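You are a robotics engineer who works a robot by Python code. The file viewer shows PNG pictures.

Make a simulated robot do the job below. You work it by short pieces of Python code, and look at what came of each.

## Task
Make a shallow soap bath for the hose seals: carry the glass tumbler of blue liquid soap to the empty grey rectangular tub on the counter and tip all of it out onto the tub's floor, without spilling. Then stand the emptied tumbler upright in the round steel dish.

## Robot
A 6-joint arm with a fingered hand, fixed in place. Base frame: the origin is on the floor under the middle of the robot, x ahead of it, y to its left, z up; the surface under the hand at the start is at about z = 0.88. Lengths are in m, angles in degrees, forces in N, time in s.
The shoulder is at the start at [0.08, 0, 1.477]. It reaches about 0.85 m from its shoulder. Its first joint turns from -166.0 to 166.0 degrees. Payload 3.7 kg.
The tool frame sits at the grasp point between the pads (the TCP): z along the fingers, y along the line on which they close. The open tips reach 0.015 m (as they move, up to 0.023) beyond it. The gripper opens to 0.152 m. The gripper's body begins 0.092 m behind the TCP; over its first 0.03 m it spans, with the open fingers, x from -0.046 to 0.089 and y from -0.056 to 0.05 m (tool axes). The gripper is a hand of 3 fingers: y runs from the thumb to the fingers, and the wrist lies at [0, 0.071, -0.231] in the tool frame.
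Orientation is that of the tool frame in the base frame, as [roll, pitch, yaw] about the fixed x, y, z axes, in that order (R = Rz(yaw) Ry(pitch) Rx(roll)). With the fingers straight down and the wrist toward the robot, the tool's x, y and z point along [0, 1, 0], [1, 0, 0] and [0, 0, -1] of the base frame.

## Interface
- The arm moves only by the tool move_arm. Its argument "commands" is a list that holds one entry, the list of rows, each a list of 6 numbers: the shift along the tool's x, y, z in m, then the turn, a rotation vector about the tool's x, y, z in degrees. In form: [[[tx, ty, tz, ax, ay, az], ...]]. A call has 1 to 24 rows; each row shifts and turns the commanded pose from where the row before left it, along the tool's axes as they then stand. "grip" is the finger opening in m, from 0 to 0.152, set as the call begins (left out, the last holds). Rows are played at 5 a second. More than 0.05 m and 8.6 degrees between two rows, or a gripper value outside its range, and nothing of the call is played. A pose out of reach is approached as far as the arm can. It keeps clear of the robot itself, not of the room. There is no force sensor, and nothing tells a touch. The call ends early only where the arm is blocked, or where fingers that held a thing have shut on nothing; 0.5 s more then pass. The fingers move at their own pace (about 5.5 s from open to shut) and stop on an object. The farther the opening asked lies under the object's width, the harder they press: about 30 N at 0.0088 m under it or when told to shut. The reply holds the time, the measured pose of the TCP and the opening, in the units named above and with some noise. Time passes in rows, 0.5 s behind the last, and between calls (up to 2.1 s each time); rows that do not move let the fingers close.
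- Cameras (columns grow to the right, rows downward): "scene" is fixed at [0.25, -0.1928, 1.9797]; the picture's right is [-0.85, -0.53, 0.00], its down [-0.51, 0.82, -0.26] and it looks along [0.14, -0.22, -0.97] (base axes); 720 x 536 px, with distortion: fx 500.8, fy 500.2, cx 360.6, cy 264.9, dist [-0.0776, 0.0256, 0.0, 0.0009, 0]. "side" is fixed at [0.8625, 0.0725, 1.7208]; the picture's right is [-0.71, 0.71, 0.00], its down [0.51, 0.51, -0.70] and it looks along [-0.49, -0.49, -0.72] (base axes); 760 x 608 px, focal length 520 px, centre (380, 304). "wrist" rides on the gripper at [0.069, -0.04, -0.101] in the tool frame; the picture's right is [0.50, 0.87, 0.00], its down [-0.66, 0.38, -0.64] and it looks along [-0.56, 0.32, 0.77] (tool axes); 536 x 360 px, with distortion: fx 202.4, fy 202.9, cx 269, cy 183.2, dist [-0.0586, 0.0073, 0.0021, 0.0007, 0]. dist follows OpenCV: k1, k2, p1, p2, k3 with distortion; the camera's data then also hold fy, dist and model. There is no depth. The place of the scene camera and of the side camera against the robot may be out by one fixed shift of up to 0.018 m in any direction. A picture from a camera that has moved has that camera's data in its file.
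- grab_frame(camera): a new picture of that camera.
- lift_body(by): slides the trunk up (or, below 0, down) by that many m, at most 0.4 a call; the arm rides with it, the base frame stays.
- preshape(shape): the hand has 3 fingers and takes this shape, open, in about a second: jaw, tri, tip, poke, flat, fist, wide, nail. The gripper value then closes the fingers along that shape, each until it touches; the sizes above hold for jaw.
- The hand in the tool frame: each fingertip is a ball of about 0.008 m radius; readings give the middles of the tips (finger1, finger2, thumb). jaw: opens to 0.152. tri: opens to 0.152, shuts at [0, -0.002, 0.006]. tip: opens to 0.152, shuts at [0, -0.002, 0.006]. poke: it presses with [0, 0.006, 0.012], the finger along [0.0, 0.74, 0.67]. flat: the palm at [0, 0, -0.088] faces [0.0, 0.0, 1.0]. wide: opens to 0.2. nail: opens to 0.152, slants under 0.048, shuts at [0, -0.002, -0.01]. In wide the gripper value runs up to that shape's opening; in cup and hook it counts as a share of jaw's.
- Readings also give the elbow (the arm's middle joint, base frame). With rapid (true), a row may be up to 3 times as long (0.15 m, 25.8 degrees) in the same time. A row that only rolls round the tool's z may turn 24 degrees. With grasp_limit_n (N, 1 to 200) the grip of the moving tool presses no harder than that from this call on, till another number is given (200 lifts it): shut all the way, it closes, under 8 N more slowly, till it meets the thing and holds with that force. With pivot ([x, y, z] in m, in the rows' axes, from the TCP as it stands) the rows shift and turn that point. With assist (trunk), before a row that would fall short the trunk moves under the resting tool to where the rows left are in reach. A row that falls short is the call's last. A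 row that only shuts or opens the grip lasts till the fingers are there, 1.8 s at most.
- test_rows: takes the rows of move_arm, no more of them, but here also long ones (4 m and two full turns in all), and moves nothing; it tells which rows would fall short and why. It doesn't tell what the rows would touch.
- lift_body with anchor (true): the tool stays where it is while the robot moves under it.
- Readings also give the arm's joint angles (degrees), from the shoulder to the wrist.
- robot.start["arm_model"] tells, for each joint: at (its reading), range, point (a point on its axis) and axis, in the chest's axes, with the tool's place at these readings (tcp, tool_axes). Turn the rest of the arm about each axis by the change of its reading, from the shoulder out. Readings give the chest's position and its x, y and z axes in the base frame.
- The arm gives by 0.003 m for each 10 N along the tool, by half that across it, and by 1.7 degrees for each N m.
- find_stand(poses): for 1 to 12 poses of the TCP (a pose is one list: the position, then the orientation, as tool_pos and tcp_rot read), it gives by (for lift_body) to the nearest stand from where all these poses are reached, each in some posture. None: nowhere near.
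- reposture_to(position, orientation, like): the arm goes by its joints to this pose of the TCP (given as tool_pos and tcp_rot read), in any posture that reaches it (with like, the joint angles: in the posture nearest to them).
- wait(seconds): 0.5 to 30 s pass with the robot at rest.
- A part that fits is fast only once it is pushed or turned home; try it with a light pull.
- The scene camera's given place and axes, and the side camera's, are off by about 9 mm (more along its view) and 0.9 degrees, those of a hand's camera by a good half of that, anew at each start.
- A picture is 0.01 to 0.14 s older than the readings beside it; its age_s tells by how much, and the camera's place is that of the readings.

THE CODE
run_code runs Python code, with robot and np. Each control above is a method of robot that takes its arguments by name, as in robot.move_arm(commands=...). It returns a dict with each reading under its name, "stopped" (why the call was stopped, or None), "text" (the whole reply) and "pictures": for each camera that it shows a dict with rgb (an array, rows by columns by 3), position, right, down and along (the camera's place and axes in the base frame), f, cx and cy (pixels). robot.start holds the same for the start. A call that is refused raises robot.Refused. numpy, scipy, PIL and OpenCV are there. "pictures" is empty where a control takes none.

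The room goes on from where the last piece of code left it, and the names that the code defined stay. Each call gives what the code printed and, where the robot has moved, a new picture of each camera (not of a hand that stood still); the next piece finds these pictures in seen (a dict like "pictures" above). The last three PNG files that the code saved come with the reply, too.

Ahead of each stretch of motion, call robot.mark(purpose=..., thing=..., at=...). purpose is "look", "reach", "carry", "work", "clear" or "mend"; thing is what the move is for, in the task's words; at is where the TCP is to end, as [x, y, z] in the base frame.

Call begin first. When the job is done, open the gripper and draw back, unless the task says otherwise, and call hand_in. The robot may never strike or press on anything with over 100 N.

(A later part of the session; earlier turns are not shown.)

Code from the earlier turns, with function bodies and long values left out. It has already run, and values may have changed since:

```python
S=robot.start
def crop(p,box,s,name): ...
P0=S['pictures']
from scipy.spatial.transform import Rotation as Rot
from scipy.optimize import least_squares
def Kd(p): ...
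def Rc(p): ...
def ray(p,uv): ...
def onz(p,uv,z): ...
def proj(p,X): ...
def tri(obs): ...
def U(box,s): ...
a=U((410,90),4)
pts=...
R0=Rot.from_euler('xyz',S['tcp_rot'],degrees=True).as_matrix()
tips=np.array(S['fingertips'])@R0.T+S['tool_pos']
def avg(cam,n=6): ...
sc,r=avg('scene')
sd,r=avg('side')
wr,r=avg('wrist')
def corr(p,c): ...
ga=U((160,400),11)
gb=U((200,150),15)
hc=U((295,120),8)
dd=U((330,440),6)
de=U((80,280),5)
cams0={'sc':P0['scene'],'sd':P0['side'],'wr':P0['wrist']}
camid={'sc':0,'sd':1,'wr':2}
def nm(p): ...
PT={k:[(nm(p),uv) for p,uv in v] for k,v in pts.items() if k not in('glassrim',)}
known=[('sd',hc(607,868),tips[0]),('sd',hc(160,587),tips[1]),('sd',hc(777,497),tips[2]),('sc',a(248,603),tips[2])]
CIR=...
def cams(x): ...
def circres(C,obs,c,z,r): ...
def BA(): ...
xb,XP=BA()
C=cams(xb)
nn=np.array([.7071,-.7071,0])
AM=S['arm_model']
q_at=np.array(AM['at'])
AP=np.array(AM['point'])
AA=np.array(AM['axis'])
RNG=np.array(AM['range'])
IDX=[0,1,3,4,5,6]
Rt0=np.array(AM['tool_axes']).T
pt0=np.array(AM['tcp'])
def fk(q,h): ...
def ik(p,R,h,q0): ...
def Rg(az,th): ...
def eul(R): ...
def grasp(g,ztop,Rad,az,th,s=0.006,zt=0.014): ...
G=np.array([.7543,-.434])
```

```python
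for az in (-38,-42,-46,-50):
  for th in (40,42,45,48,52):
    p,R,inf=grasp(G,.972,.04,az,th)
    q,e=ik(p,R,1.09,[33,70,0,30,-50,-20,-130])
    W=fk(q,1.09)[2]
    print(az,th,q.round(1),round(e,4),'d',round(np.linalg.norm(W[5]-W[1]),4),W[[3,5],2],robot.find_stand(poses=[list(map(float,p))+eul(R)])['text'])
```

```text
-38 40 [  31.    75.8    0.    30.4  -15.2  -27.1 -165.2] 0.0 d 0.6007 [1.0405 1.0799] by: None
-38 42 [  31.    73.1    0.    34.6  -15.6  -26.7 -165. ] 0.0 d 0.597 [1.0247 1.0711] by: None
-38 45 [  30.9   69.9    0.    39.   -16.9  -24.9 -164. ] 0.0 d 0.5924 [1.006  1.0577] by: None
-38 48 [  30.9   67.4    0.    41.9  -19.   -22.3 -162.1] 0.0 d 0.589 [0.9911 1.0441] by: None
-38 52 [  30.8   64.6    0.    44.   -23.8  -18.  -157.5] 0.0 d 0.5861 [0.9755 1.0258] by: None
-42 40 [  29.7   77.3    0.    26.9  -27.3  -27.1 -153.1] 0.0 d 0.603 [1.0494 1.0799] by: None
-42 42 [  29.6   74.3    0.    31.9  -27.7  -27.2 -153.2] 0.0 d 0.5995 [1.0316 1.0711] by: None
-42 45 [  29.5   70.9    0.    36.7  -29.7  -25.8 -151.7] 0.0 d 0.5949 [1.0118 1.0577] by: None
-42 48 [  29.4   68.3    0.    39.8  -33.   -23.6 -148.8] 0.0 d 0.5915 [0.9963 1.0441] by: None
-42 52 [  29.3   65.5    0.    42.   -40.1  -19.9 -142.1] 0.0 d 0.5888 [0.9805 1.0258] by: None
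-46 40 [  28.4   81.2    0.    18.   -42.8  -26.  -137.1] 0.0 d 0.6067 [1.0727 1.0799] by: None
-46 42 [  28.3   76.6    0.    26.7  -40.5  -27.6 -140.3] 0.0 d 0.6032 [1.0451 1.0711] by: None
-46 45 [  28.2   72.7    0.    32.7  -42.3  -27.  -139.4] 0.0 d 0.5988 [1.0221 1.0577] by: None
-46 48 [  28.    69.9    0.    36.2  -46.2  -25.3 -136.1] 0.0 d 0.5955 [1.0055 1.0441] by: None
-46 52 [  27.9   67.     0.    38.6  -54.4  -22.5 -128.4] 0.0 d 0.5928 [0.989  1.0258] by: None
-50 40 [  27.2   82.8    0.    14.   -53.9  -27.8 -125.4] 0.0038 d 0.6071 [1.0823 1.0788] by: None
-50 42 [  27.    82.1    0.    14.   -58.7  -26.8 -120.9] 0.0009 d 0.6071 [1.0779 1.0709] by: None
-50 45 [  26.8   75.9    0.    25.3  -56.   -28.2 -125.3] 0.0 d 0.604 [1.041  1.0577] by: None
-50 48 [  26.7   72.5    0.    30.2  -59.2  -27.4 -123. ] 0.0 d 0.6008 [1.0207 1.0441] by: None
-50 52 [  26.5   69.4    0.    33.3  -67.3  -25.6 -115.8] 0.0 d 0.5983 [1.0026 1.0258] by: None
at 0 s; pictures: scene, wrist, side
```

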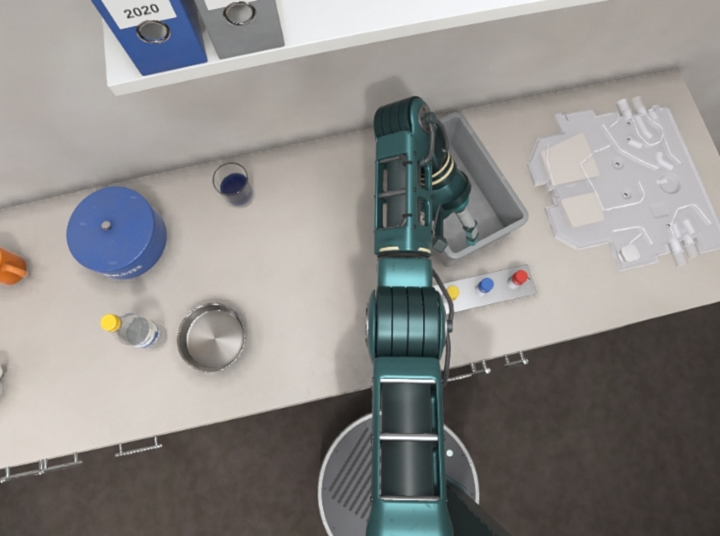

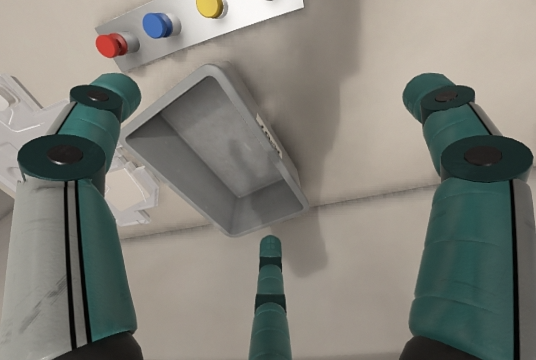

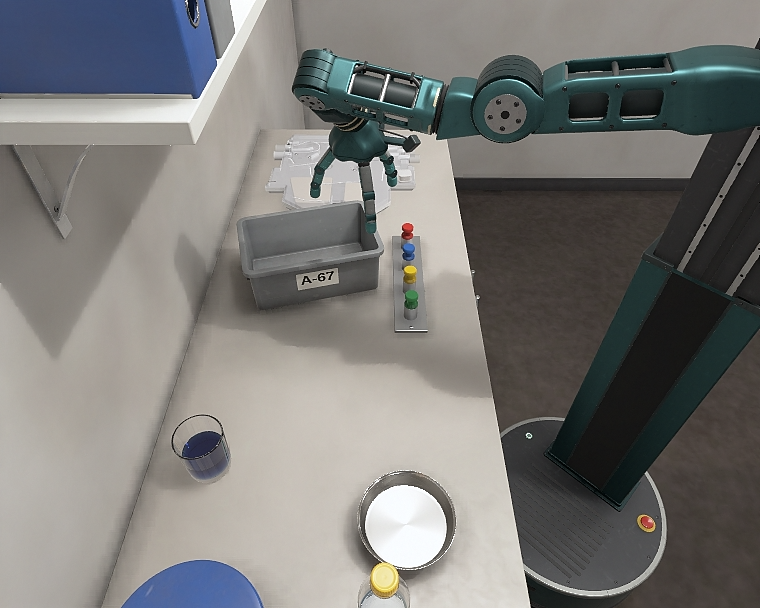

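```python
def row(p0,Ra,p1,Rb): return list(map(float,np.r_[Ra.T@(p1-p0),Rot.from_matrix(Ra.T@Rb).as_rotvec(degrees=True)]))
p0=np.array(S['tool_pos'])
p,R,inf=grasp(G,.972,.04,-42,45)
ur=np.array([np.cos(np.radians(-33)),np.sin(np.radians(-33)),0])
for back in (0,.01,.02,.04,.08):
    print(back,[robot.find_stand(poses=[list(map(float,p-ur*back+[0,0,up]))+eul(R)])['text'] for up in (0,.05,.1,.2,.38)])
for back,up in [(0,0),(0,.38),(.08,.14)]:
    print(back,up,robot.test_rows(commands=[[row(p0,R0,p-ur*back+[0,0,up],R)]])['text'])
```

```text
0 ['by: None', 'by: None', 'by: None', 'by: None', 'by: None']
0.01 ['by: None', 'by: None', 'by: None', 'by: None', 'by: None']
0.02 ['by: -0.4', 'by: -0.4', 'by: -0.3', 'by: -0.2', 'by: 0.0']
0.04 ['by: -0.4', 'by: -0.3', 'by: -0.3', 'by: -0.2', 'by: 0.0']
0.08 ['by: -0.4', 'by: -0.3', 'by: -0.3', 'by: -0.2', 'by: 0.0']
0 0 would fall short: row 1 (row 1: the arm is stretched; short by 0.253 m and 72.0 degrees; the last pose is in reach with the trunk moved by -0.3 m; with assist the robot looks for a place from which the rows are in reach)
fingertips at the last pose, as now bent (base frame): [[0.688, -0.471, 0.911], [0.785, -0.362, 0.911], [0.803, -0.476, 1.0]]
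0 0.38 every row is in reach
fingertips at the last pose, as now bent (base frame): [[0.688, -0.471, 1.291], [0.785, -0.362, 1.291], [0.803, -0.476, 1.38]]
0.08 0.14 every row is in reach
fingertips at the last pose, as now bent (base frame): [[0.62, -0.428, 1.051], [0.718, -0.319, 1.051], [0.736, -0.433, 1.14]]
at 0 s; pictures: scene, wrist, side
```

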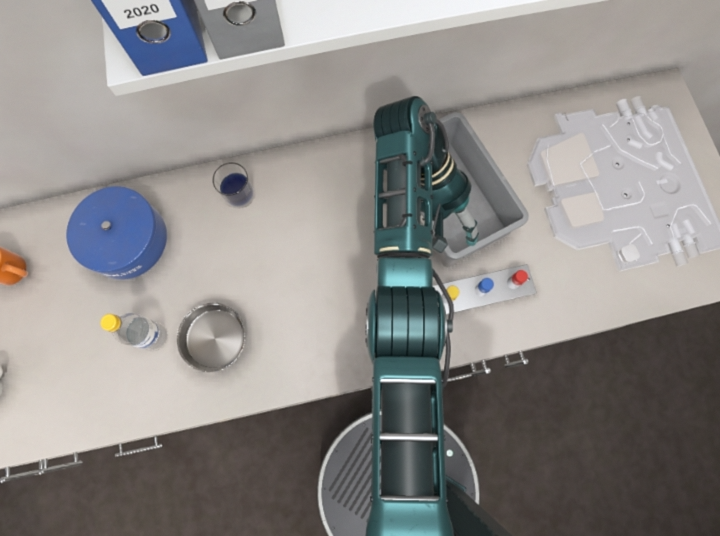

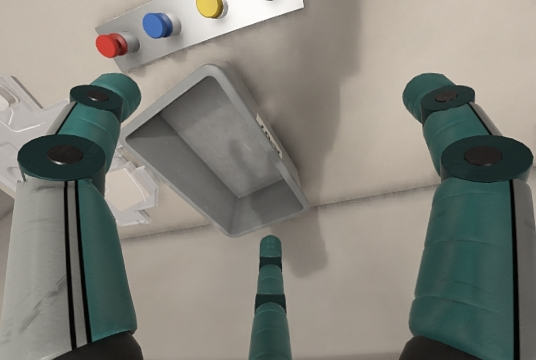

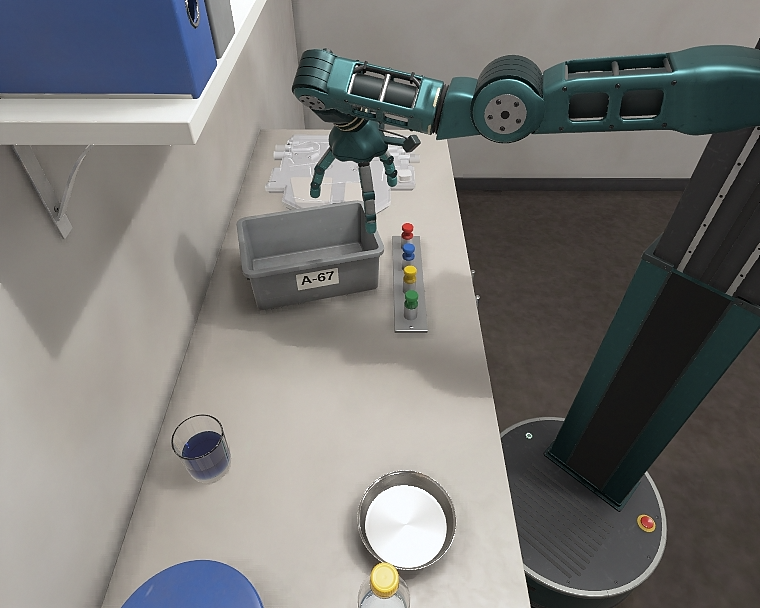

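```python
ZT=0.887; HG=0.085; RG=0.04
TC=np.mean([XP[k] for k in XP if k.startswith('tub_in')],0); TA=np.radians(-30.0)
e1=np.array([np.cos(TA),np.sin(TA),0]); e2=np.array([-np.sin(TA),np.cos(TA),0]); EZ=np.array([0,0,1.])
print(TC,[((XP[k]-TC)@e1,(XP[k]-TC)@e2) for k in XP if k.startswith('tub_in')])
def Rz(a): return Rot.from_euler('z',a,degrees=True).as_matrix()
def hv(a): return np.array([np.cos(np.radians(a)),np.sin(np.radians(a)),0])
def boxd(P,c,ax,hs):
    d=np.abs((P-c)@np.array(ax).T)-hs
    return np.linalg.norm(np.maximum(d,0),axis=1)+np.minimum(d.max(1),0)
def tubd(P):
    zc=(TC[2]+ZT)/2; hz=(TC[2]-ZT)/2; c=np.r_[TC[:2],zc]; ds=[]
    for sg in(1,-1):
        ds.append(boxd(P,c+sg*e1*.142,[e1,e2,EZ],np.array([.008,.1,hz])))
        ds.append(boxd(P,c+sg*e2*.091,[e1,e2,EZ],np.array([.15,.008,hz])))
    return np.min(ds,0)
tt=np.array([.7071,.7071,0])
def obst(P):
    return {'tub':tubd(P),'wall':.94-P@nn,'counter':boxd(P,nn*.64+EZ*(ZT-.4),[nn,tt,EZ],np.array([.305,2,.4])),
     'knobs':boxd(P,np.array([.183,-.503,.92]),[nn,tt,EZ],np.array([.016,.13,.04])),
     'bottle':boxd(P,np.array([.718,-.055,.99]),[nn,tt,EZ],np.array([.035,.035,.105]))}
def hand_sph(r):
    L=[]
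    for n,an in (('f1',30),('f2',150),('th',270)):
        d=hv(an)
        for rr,z,rad in [(r,.014,.008),(r,.003,.009),(r,-.008,.011),(r,-.022,.01),(r,-.038,.013),(.7*r+.011,-.055,.011),(.35*r+.023,-.072,.011),(.035,-.09,.013)]:
            L.append((n,np.r_[d[:2]*rr,z],rad))
    L+= [('palm',np.array([0,0,-.112]),.052),('neck',np.array([0,.008,-.155]),.038),('neck',np.array([0,.035,-.188]),.042),('wrist',np.array([0,.071,-.231]),.058),('cam',np.array([.075,-.044,-.11]),.021)]
    return [l[0] for l in L],np.array([l[1] for l in L]),np.array([l[2] for l in L])
def clear(q,h,r=.055,gl=None):
    p,R,W=fk(q,h); N,Pn,rad=hand_sph(r); P=Pn@R.T+p; N=list(N); rad=list(rad); ex=[]
    for t in np.linspace(0,1,7):
        ex+= [W[3]*(1-t)+W[5]*t, W[3]*(1-t)+W[1]*t]; N+=['fore','upper']; rad+=[.055,.062]
    if gl is not None:
        gp,gR=gl
        for an in range(0,360,20):
            for z in (0,HG/2,HG): ex.append(gp+gR@(hv(an)*RG+EZ*z)); N.append('glass'); rad.append(0)
    P=np.vstack([P,ex]); out={}
    for k,d in obst(P).items():
        d=d-np.array(rad); i=d.argmin(); out[k]=(N[i],round(float(d[i]),3))
    return out
TH=43
pg,Rgl,inf=grasp(np.zeros(2),HG,RG,0,TH)  # tool in glass frame
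def glasspose(L,az,phi,tau):
    pd=hv(az+phi); gR=Rot.from_rotvec(np.cross(EZ,pd)*np.radians(tau)).as_matrix()@Rz(az)
    return L-gR@(hv(phi)*RG+EZ*HG),gR
def toolof(gl): return gl[0]+gl[1]@pg,gl[1]@Rgl
for phi in (90,-90):
  for az in (-80,-100):
    for h in (1.25,1.33):
      print('phi',phi,'az',az,'h',h); q=[65,60,0,60,-40,-30,-140]
      for tau in range(0,121,5):
        L=TC-hv(az+phi)*.02+EZ*np.interp(tau,[0,50,90,120],[.115,.07,.045,.07])
        gl=glasspose(L,az,phi,tau); q,e=ik(*toolof(gl),h,q)
        if tau in(0,30,60,90,105,120):
            c=clear(q,h,gl=gl); print('  ',tau,q[IDX].round(0),round(e,3),c['tub'],c['wall'],c['knobs'],c['counter'])
```

```text
[ 0.3237 -0.6771  1.0011] [(np.float64(-0.13632809499256157), np.float64(-0.0848671398645985)), (np.float64(-0.13576260789608596), np.float64(0.08447847025465595)), (np.float64(0.13514208838861994), np.float64(-0.08655288910767422)), (np.float64(0.13694861450002768), np.float64(0.08694155871761683))]
phi 90 az -80 h 1.25
   0 [  73.   51.   81.  -10.  -49. -172.] 0.003 ('glass', 0.03) ('th', 0.217) ('fore', 0.123) ('upper', 0.115)
   30 [  64.   53.   67.  -43.  -40. -172.] 0.04 ('glass', 0.024) ('th', 0.2) ('fore', 0.103) ('upper', 0.122)
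   60 [  60.   56.   47.  -72.  -34. -172.] 0.043 ('glass', 0.027) ('th', 0.183) ('fore', 0.093) ('f2', 0.122)
   90 [  58.   59.   30.  -99.  -33. -172.] 0.032 ('palm', 0.019) ('th', 0.173) ('fore', 0.074) ('wrist', 0.118)
   105 [  57.   65.   15. -111.  -36. -172.] 0.029 ('palm', 0.019) ('cam', 0.166) ('fore', 0.083) ('wrist', 0.112)
   120 [  58.   63.   14. -126.  -36. -172.] 0.03 ('palm', 0.008) ('cam', 0.165) ('fore', 0.059) ('wrist', 0.085)
phi 90 az -80 h 1.33
   0 [  73.   44.   77.  -11.  -38. -170.] 0.0 ('glass', 0.03) ('th', 0.217) ('glass', 0.15) ('glass', 0.144)
   30 [  66.   45.   66.  -41.  -33. -172.] 0.018 ('glass', 0.024) ('th', 0.208) ('fore', 0.137) ('glass', 0.129)
   60 [  61.   47.   52.  -70.  -29. -172.] 0.016 ('glass', 0.027) ('th', 0.198) ('fore', 0.118) ('f2', 0.13)
   90 [  58.   49.   37.  -97.  -29. -172.] 0.003 ('palm', 0.031) ('th', 0.192) ('fore', 0.088) ('f2', 0.137)
   105 [  58.   52.   28. -111.  -31. -172.] 0.003 ('palm', 0.028) ('th', 0.186) ('fore', 0.083) ('wrist', 0.125)
   120 [  58.   56.   16. -124.  -35. -172.] 0.001 ('palm', 0.024) ('cam', 0.181) ('wrist', 0.075) ('wrist', 0.112)
phi 90 az -100 h 1.25
   0 [  64.   52.   79.  -43.  -58. -149.] 0.0 ('glass', 0.037) ('f2', 0.24) ('fore', 0.118) ('upper', 0.118)
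   30 [  60.   56.   65.  -56.  -56. -164.] 0.0 ('glass', 0.033) ('th', 0.239) ('fore', 0.121) ('glass', 0.129)
   60 [  56.   61.   44.  -74.  -53. -172.] 0.0 ('glass', 0.039) ('th', 0.215) ('fore', 0.127) ('glass', 0.136)
   90 [  54.   69.   14.  -95.  -52. -171.] 0.011 ('palm', 0.036) ('cam', 0.193) ('fore', 0.122) ('f2', 0.141)
   105 [  54.   65.   14. -107.  -50. -172.] 0.036 ('palm', 0.022) ('cam', 0.189) ('fore', 0.094) ('wrist', 0.111)
   120 [  56.   62.   14. -121.  -48. -172.] 0.068 ('palm', 0.006) ('cam', 0.187) ('fore', 0.06) ('wrist', 0.078)
phi 90 az -100 h 1.33
   0 [  64.   45.   74.  -49.  -50. -138.] 0.0 ('glass', 0.037) ('f2', 0.24) ('glass', 0.137) ('glass', 0.144)
   30 [  60.   50.   59.  -64.  -50. -151.] 0.0 ('glass', 0.033) ('th', 0.239) ('glass', 0.126) ('glass', 0.129)
   60 [  56.   63.   22.  -90.  -50. -146.] 0.0 ('glass', 0.039) ('th', 0.215) ('glass', 0.129) ('glass', 0.136)
   90 [  54.   62.   14. -100.  -49. -162.] 0.03 ('palm', 0.045) ('cam', 0.21) ('fore', 0.131) ('f2', 0.148)
   105 [  54.   60.   14. -105.  -49. -172.] 0.038 ('palm', 0.041) ('cam', 0.198) ('fore', 0.119) ('wrist', 0.143)
   120 [  56.   57.   14. -119.  -47. -172.] 0.06 ('palm', 0.027) ('cam', 0.199) ('wrist', 0.082) ('wrist', 0.11)
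phi -90 az -80 h 1.25
   0 [  60.   55.   71.  -28.  -47. -158.] 0.0 ('glass', 0.03) ('th', 0.149) ('fore', 0.126) ('upper', 0.136)
   30 [  66.   51.   76.  -16.  -44. -137.] 0.0 ('glass', 0.024) ('glass', 0.139) ('fore', 0.109) ('upper', 0.114)
   60 [  71.   45.   77.   -5.  -36. -115.] 0.0 ('glass', 0.027) ('glass', 0.132) ('fore', 0.091) ('upper', 0.091)
   90 [ 75.  41.  73.   4. -23. -94.] 0.0 ('f1', 0.032) ('glass', 0.139) ('fore', 0.058) ('upper', 0.08)
   105 [ 75.  40.  71.   6. -19. -81.] 0.0 ('wrist', 0.028) ('glass', 0.147) ('fore', 0.049) ('upper', 0.079)
   120 [ 75.  39.  69.   6. -15. -66.] 0.0 ('wrist', 0.016) ('glass', 0.155) ('fore', 0.036) ('upper', 0.077)
phi -90 az -80 h 1.33
   0 [  60.   49.   66.  -34.  -37. -149.] 0.0 ('glass', 0.03) ('th', 0.149) ('fore', 0.161) ('glass', 0.144)
   30 [  66.   45.   70.  -20.  -33. -131.] 0.0 ('glass', 0.024) ('glass', 0.139) ('fore', 0.143) ('glass', 0.129)
   60 [  71.   41.   69.   -8.  -23. -112.] 0.0 ('glass', 0.027) ('glass', 0.132) ('fore', 0.117) ('glass', 0.136)
   90 [  75.   38.   60.   11.   -8. -101.] 0.0 ('f1', 0.032) ('glass', 0.139) ('wrist', 0.068) ('cam', 0.103)
   105 [  75.   38.   57.   32.   -4. -107.] 0.0 ('wrist', 0.028) ('glass', 0.147) ('wrist', 0.055) ('cam', 0.095)
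   120 [  75.   38.   54.  112.   -2. -172.] 0.002 ('wrist', 0.019) ('glass', 0.155) ('wrist', 0.042) ('cam', 0.091)
phi -90 az -100 h 1.25
   0 [  55.   69.   40.  -64.  -51. -121.] 0.0 ('glass', 0.037) ('f2', 0.142) ('fore', 0.175) ('glass', 0.144)
   30 [  59.   58.   61.  -52.  -50. -105.] 0.0 ('glass', 0.033) ('glass', 0.117) ('fore', 0.127) ('glass', 0.129)
   60 [ 63.  48.  71. -47. -44. -80.] 0.0 ('glass', 0.039) ('glass', 0.111) ('fore', 0.089) ('upper', 0.1)
   90 [ 66.  41.  73. -52. -35. -43.] 0.0 ('f1', 0.034) ('glass', 0.123) ('fore', 0.049) ('upper', 0.073)
   105 [ 66.  39.  72. -56. -33. -25.] 0.0 ('neck', 0.034) ('glass', 0.133) ('fore', 0.04) ('upper', 0.07)
   120 [ 67.  39.  70. -63. -31.  -3.] 0.0 ('neck', 0.022) ('glass', 0.144) ('fore', 0.031) ('upper', 0.069)
phi -90 az -100 h 1.33
   0 [  55.   66.   29.  -75.  -47. -104.] 0.0 ('glass', 0.037) ('f2', 0.142) ('fore', 0.212) ('glass', 0.144)
   30 [ 59.  53.  54. -62. -44. -91.] 0.0 ('glass', 0.033) ('glass', 0.117) ('fore', 0.162) ('glass', 0.129)
   60 [ 63.  44.  62. -60. -36. -63.] 0.0 ('glass', 0.039) ('glass', 0.111) ('fore', 0.12) ('glass', 0.136)
   90 [ 66.  38.  60. -75. -28. -17.] 0.0 ('f1', 0.034) ('glass', 0.123) ('wrist', 0.071) ('cam', 0.103)
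   105 [ 66.  37.  58. -82. -27.   5.] 0.0 ('neck', 0.034) ('glass', 0.133) ('wrist', 0.056) ('cam', 0.095)
   120 [ 67.  38.  55. -93. -27.  31.] 0.0 ('neck', 0.022) ('glass', 0.144) ('wrist', 0.042) ('cam', 0.09)
at 0 s; pictures: none, as the robot has not moved
```

```python
def slerp(Ra,Rb,t): return Ra@Rot.from_rotvec(Rot.from_matrix(Ra.T@Rb).as_rotvec()*t).as_matrix()
def prof(n,ramp=3):
    v=np.minimum(np.minimum(np.arange(1,n+1),np.arange(n,0,-1))/(ramp+1),1); return np.cumsum(v)/v.sum()
def line(a,b,n,ramp=3): return [(a[0]+(b[0]-a[0])*t,slerp(a[1],b[1],t)) for t in prof(n,ramp)]
def rows(cur,path):
    out=[]
    for nx in path: out.append(row(*cur,*nx)); cur=nx
    return out
def mx(rw): rw=np.array(rw); return np.linalg.norm(rw[:,:3],axis=1).max().round(4),np.linalg.norm(rw[:,3:],axis=1).max().round(2)
AZ=-43
pG,RGr,inf=grasp(G,ZT+HG,RG,AZ,TH)
pre=(pG-ur*.075+EZ*.145,RGr)
path=line((p0,R0),pre,21,2); rw=rows((p0,R0),path); print(pre[0],mx(rw))
q=q_at
for P_ in path:
    q,e=ik(*P_,1.4767,q); c=clear(q,1.4767,.08); print(q[IDX].round(0),round(e,4),c['tub'],c['wall'],fk(q,1.4767)[2][5])
print(robot.test_rows(commands=[rw])['text'])
for h in (1.4,1.3,1.2,1.15,1.11):
    q,e=ik(*pre,h,q); print(h,q[IDX].round(0),round(e,4),clear(q,h)['counter'])
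for P_ in line(pre,(pG,RGr),5):
    q,e=ik(*P_,h,q); print(q[IDX].round(0),round(e,4),clear(q,h,.07))
D=np.array([.5965,-.1265])
for h in (1.3,1.35,1.4,1.45):
  for az in (-20,-35,-50):
    gl=(np.r_[D,ZT+.003],Rz(az)); q,e=ik(*toolof(gl),h,[10,20,0,90,-40,-40,-140]); c=clear(q,h); print(h,az,q[IDX].round(0),round(e,4),fk(q,h)[2][3],c['counter'],c['bottle'])
```

```text
[ 0.6919 -0.3936  1.0913] (np.float64(0.0211), np.float64(7.38))
[  58.   71.   28.  -39. -115.  -72.] 0.0005 ('th', 0.149) ('wrist', 0.243) [ 0.3971 -0.5064  1.4012]
[  56.   67.   35.  -42. -115.  -75.] 0.0007 ('th', 0.147) ('wrist', 0.244) [ 0.4121 -0.4894  1.397 ]
[  53.   63.   42.  -45. -114.  -80.] 0.0 ('th', 0.146) ('f2', 0.242) [ 0.4321 -0.4628  1.3902]
[  50.   60.   48.  -48. -111.  -84.] 0.0 ('th', 0.145) ('f2', 0.233) [ 0.4502 -0.4372  1.3823]
[  47.   57.   52.  -50. -108.  -87.] 0.0 ('th', 0.145) ('f2', 0.226) [ 0.4659 -0.4121  1.3736]
[  44.   55.   55.  -52. -104.  -90.] 0.0 ('th', 0.147) ('f2', 0.219) [ 0.4794 -0.3879  1.3641]
[ 42.  52.  58. -53. -99. -93.] 0.0 ('th', 0.15) ('f2', 0.213) [ 0.4907 -0.3648  1.3539]
[ 39.  50.  60. -55. -95. -95.] 0.0 ('th', 0.154) ('f2', 0.208) [ 0.5    -0.343   1.3431]
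[ 37.  48.  62. -56. -90. -97.] 0.0 ('th', 0.16) ('f2', 0.204) [ 0.5074 -0.323   1.3319]
[ 35.  46.  63. -57. -84. -99.] 0.0 ('th', 0.168) ('f2', 0.2) [ 0.5132 -0.3048  1.3203]
[  33.   45.   64.  -57.  -79. -101.] 0.0 ('th', 0.178) ('f2', 0.198) [ 0.5176 -0.2887  1.3085]
[  32.   43.   64.  -58.  -73. -103.] 0.0 ('th', 0.189) ('f2', 0.196) [ 0.5208 -0.2748  1.2965]
[  31.   42.   64.  -59.  -67. -104.] 0.0 ('th', 0.203) ('th', 0.183) [ 0.5231 -0.2633  1.2846]
[  30.   41.   63.  -59.  -60. -106.] 0.0 ('th', 0.217) ('th', 0.168) [ 0.5248 -0.2543  1.2728]
[  29.   40.   62.  -59.  -53. -108.] 0.0 ('f1', 0.233) ('th', 0.153) [ 0.5262 -0.2477  1.2613]
[  29.   40.   60.  -60.  -46. -109.] 0.0 ('f1', 0.237) ('th', 0.139) [ 0.5276 -0.2437  1.2502]
[  28.   40.   58.  -61.  -39. -111.] 0.0 ('f1', 0.243) ('th', 0.127) [ 0.5292 -0.2421  1.2396]
[  28.   41.   54.  -62.  -31. -112.] 0.0 ('f1', 0.249) ('th', 0.115) [ 0.5315 -0.2429  1.2296]
[  28.   42.   50.  -64.  -23. -112.] 0.0 ('f1', 0.256) ('th', 0.105) [ 0.5347 -0.246   1.2202]
[  29.   43.   46.  -68.  -18. -110.] 0.0 ('f1', 0.261) ('th', 0.099) [ 0.5374 -0.2492  1.2145]
[  29.   44.   44.  -71.  -15. -108.] 0.0 ('f1', 0.264) ('th', 0.096) [ 0.539  -0.2511  1.2117]
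every row is in reach
fingertips at the last pose, as now bent (base frame): [[0.623, -0.428, 1.059], [0.722, -0.321, 1.059], [0.74, -0.437, 1.145]]
1.4 [  29.   44.   61.  -34.  -26. -147.] 0.0 ('f2', 0.167)
1.3 [  29.   49.   72.  -22.  -41. -161.] 0.0 ('upper', 0.156)
1.2 [  29.   59.   75.  -18.  -53. -167.] 0.0 ('upper', 0.106)
1.15 [  29.   65.   74.  -17.  -57. -169.] 0.0 ('upper', 0.089)
1.11 [  29.   70.   71.  -16.  -60. -170.] 0.0 ('upper', 0.079)
[  29.   69.   69.  -17.  -57. -169.] 0.0 {'tub': ('f1', 0.269), 'wall': ('th', 0.096), 'counter': ('upper', 0.074), 'knobs': ('upper', 0.209), 'bottle': ('wrist', 0.192)}
[  29.   68.   64.  -18.  -50. -166.] 0.0 {'tub': ('f1', 0.266), 'wall': ('th', 0.079), 'counter': ('upper', 0.066), 'knobs': ('upper', 0.206), 'bottle': ('wrist', 0.177)}
[  29.   68.   52.  -22.  -39. -161.] 0.0 {'tub': ('cam', 0.263), 'wall': ('th', 0.055), 'counter': ('upper', 0.065), 'knobs': ('upper', 0.205), 'bottle': ('wrist', 0.164)}
[  29.   70.   41.  -28.  -31. -154.] 0.0 {'tub': ('cam', 0.254), 'wall': ('th', 0.039), 'counter': ('f1', 0.033), 'knobs': ('upper', 0.207), 'bottle': ('wrist', 0.162)}
[  29.   72.   32.  -34.  -25. -147.] 0.0 {'tub': ('cam', 0.251), 'wall': ('th', 0.03), 'counter': ('f1', 0.017), 'knobs': ('upper', 0.21), 'bottle': ('wrist', 0.162)}
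1.3 -20 [  10.    8.  112.  -16.  -39. -166.] 0.0 [ 0.1611 -0.0138  0.967 ] ('f2', 0.025) ('f2', 0.061)
1.3 -35 [   1.   11.  108.  -47.  -49. -140.] 0.0 [ 0.1806 -0.0019  0.972 ] ('f1', 0.025) ('f2', 0.051)
1.3 -50 [  -5.   17.   99.  -66.  -63. -125.] 0.0 [0.2137 0.0117 0.9843] ('f2', 0.025) ('f2', 0.045)
1.35 -20 [  10.    5.  104.  -21.  -29. -160.] 0.0 [ 0.1465 -0.0113  1.0137] ('f2', 0.025) ('f2', 0.061)
1.35 -35 [   1.    9.  100.  -55.  -42. -128.] 0.0 [ 0.167  -0.0016  1.0182] ('f2', 0.025) ('f2', 0.051)
1.35 -50 [  -5.   15.   91.  -71.  -59. -114.] 0.0 [0.2026 0.0107 1.0298] ('f2', 0.025) ('f2', 0.045)
1.4 -20 [  10.    4.   95.  -32.  -19. -148.] 0.0 [ 0.1407 -0.0103  1.0625] ('f2', 0.025) ('f2', 0.061)
1.4 -35 [   1.    8.   90.  -67.  -37. -114.] 0.0 [ 0.1619 -0.0015  1.0669] ('f2', 0.025) ('f2', 0.051)
1.4 -50 [  -5.   15.   81.  -78.  -56. -102.] 0.0 [0.1997 0.0105 1.0787] ('f2', 0.025) ('f2', 0.045)
1.45 -20 [  10.    5.   83.  -63.  -11. -116.] 0.0 [ 0.1442 -0.0109  1.1132] ('f1', 0.025) ('f2', 0.061)
1.45 -35 [  1.   9.  78. -82. -34. -95.] 0.0 [ 0.1664 -0.0016  1.118 ] ('f2', 0.025) ('f2', 0.051)
1.45 -50 [ -5.  16.  68. -86. -55. -88.] 0.0 [0.2068 0.0111 1.1314] ('f2', 0.025) ('f2', 0.045)
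at 0 s; pictures: scene, wrist, side
```

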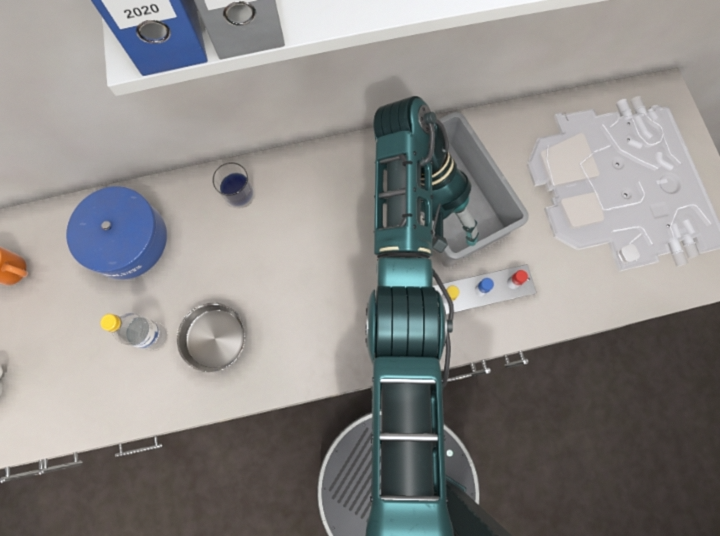

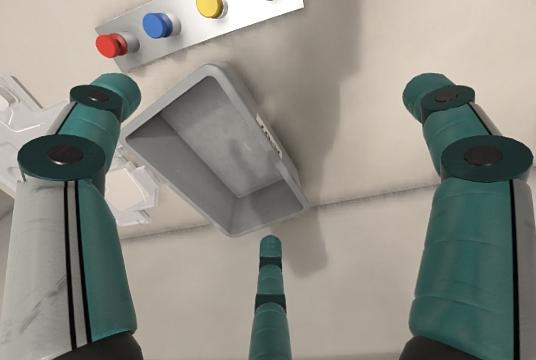

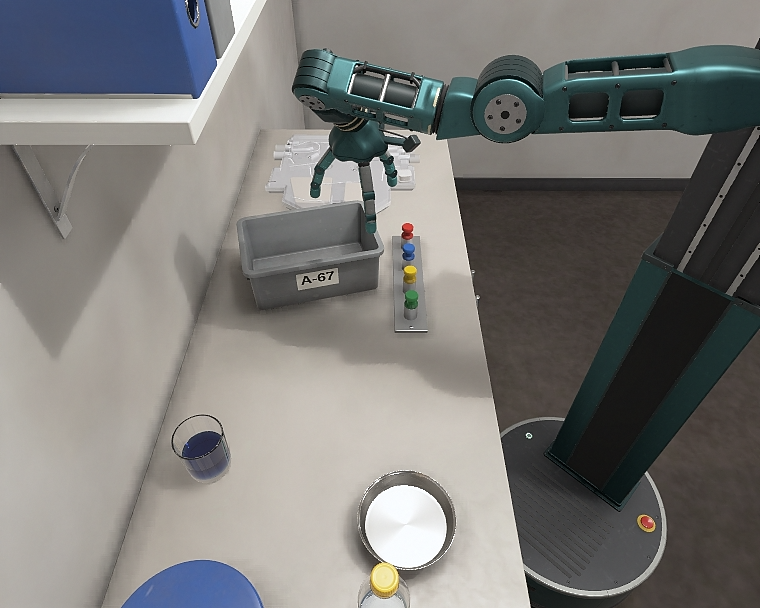

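```python
def pose(r): return np.array(r['tool_pos']),Rot.from_euler('xyz',r['tcp_rot'],degrees=True).as_matrix()
def fl(v): return [float(x) for x in v]
LOG=[]
def go(path,**kw):
    global cur,last
    rw=rows(cur,path); r=robot.move_arm(commands=[rw],**kw); cur=path[-1]; last=r; LOG.append(r)
    m=pose(r); print(r['text']); print('err',m[0]-cur[0],Rot.from_matrix(cur[1].T@m[1]).as_rotvec(degrees=True),'stopped',r['stopped'])
    return r
cur=(p0,R0)
pre=(pG-ur*.075+EZ*.145,Rg(-48,TH))
path=line(cur,pre,22,2); print(mx(rows(cur,path)))
t_=robot.test_rows(commands=[rows(cur,path)])['text']; print(t_)
if t_.startswith('every'):
    robot.mark(purpose='reach',thing='glass tumbler of blue liquid soap',at=fl(pG))
    r=go(path,grip=0.125)
```

```text
(np.float64(0.0201), np.float64(6.78))
every row is in reach
fingertips at the last pose, as now bent (base frame): [[0.62, -0.422, 1.058], [0.728, -0.324, 1.058], [0.736, -0.441, 1.144]]
t: 4.8
tool_pos: [0.6925, -0.3917, 1.0911]
tcp_rot: [-137.1, -0.3, -137.9]
finger_gap: 0.1236
shape: jaw
fingertips: [[0.0615, 0.0351, 0.006], [-0.0618, 0.0344, 0.0059], [-0.0005, -0.0708, 0.005]]
joint angles: [26.6, 45.9, 0.0, 40.4, -79.9, -21.6, -98.3]
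elbow: [0.3197, -0.1215, 1.2609]
joints allow a turn about the tool's z of: [30.0, -10.0]
trunk travel left (down, up): [-0.837, 0.003]
chest position: [-0.0001, -0.0002, 1.4767]
chest axes: [[1.0, 0.0, -0.0002], [0.0, 1.0, 0.0001], [0.0002, -0.0001, 1.0]]
err [ 0.0006  0.0019 -0.0002] [-0.0997  0.1514 -0.2776] stopped None
at 5 s; pictures: scene, wrist, side
```

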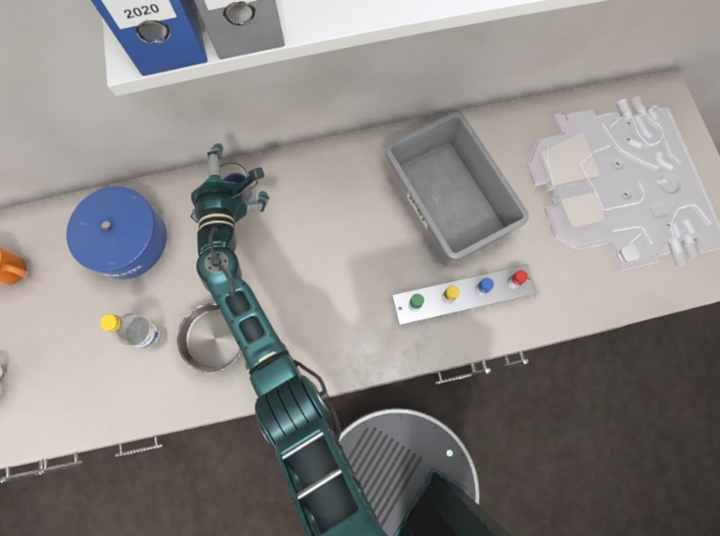

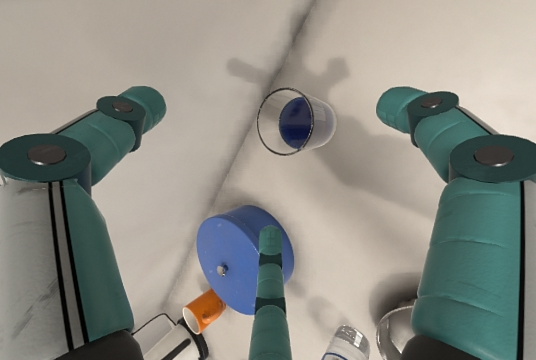

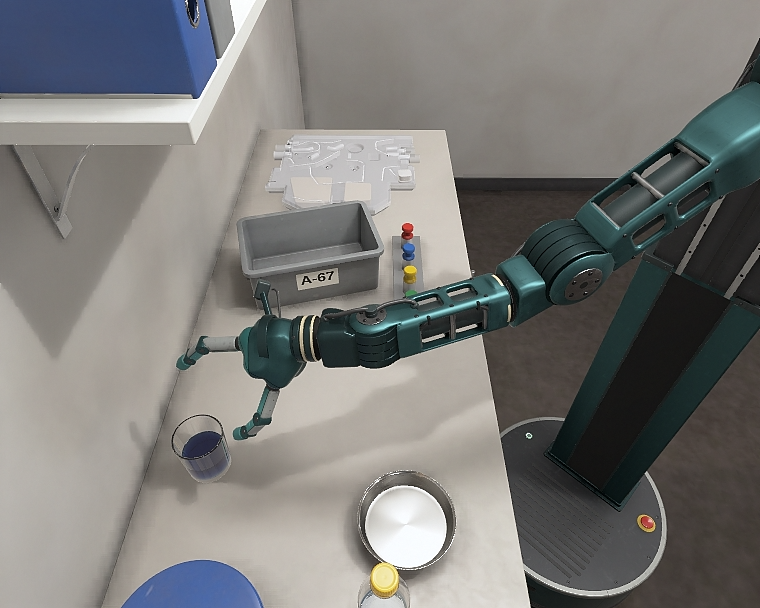

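```python
P1=dict(seen); r1=last
print({k:v for k,v in P1['wrist'].items() if k!='rgb'})
crop(P1['wrist'],(245,75,350,170),10,'a.png')
crop(P1['side'],(165,310,295,450),7,'b.png')
crop(P1['scene'],(185,135,285,235),10,'c.png')
```

```text
{'position': array([ 0.6151, -0.4076,  1.1904]), 'right': array([-0.7977,  0.1352, -0.5877]), 'down': array([0.012 , 0.9779, 0.2088]), 'along': array([ 0.6029,  0.1595, -0.7817]), 'f': 202.4, 'cx': 269.0, 'cy': 183.2, 'fy': 202.9, 'dist': array([-0.0586,  0.0073,  0.0021,  0.0007,  0.    ]), 'model': 'radial', 'age_s': 0.105}
at 5 s; pictures: a.png, b.png, c.png
```

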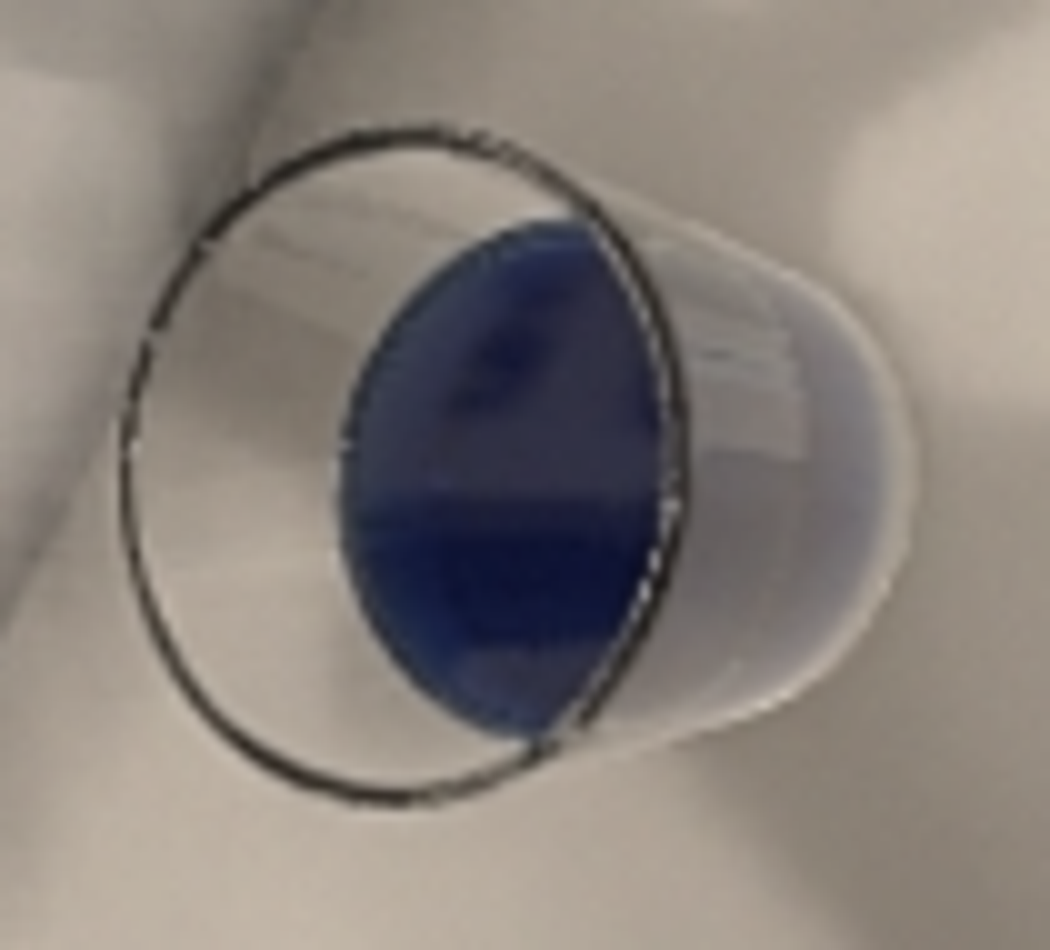

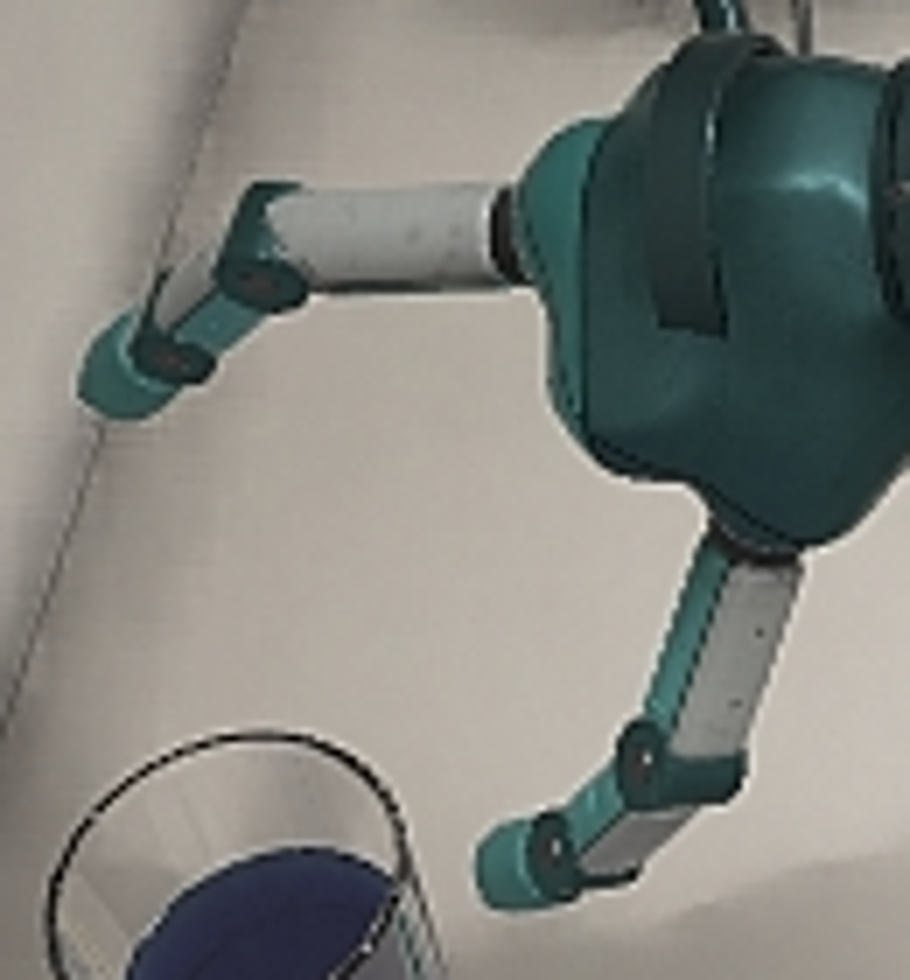

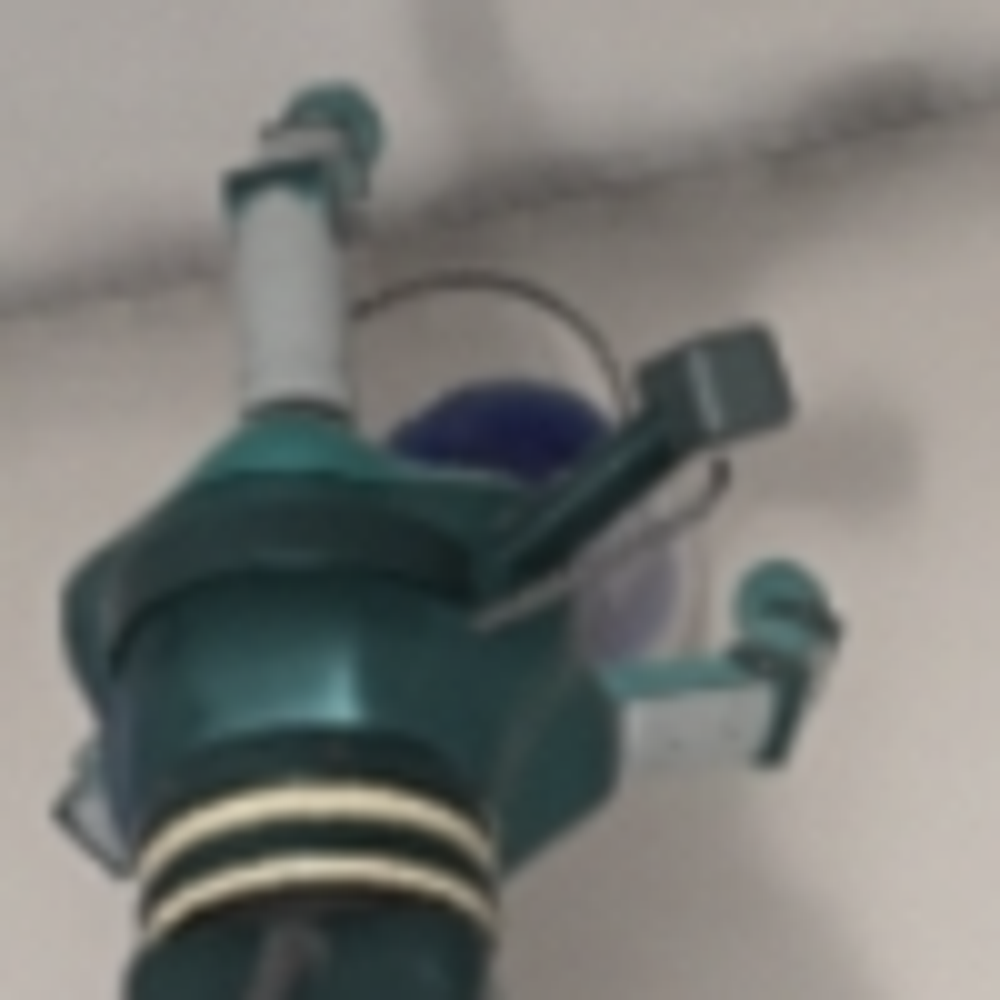

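```python
crop(P0['wrist'],(0,40,536,360),3,'a.png')
crop(P1['wrist'],(0,40,536,360),3,'b.png')
crop(P1['scene'],(375,100,545,335),5,'c.png')
```

```text
at 5 s; pictures: a.png, b.png, c.png
```

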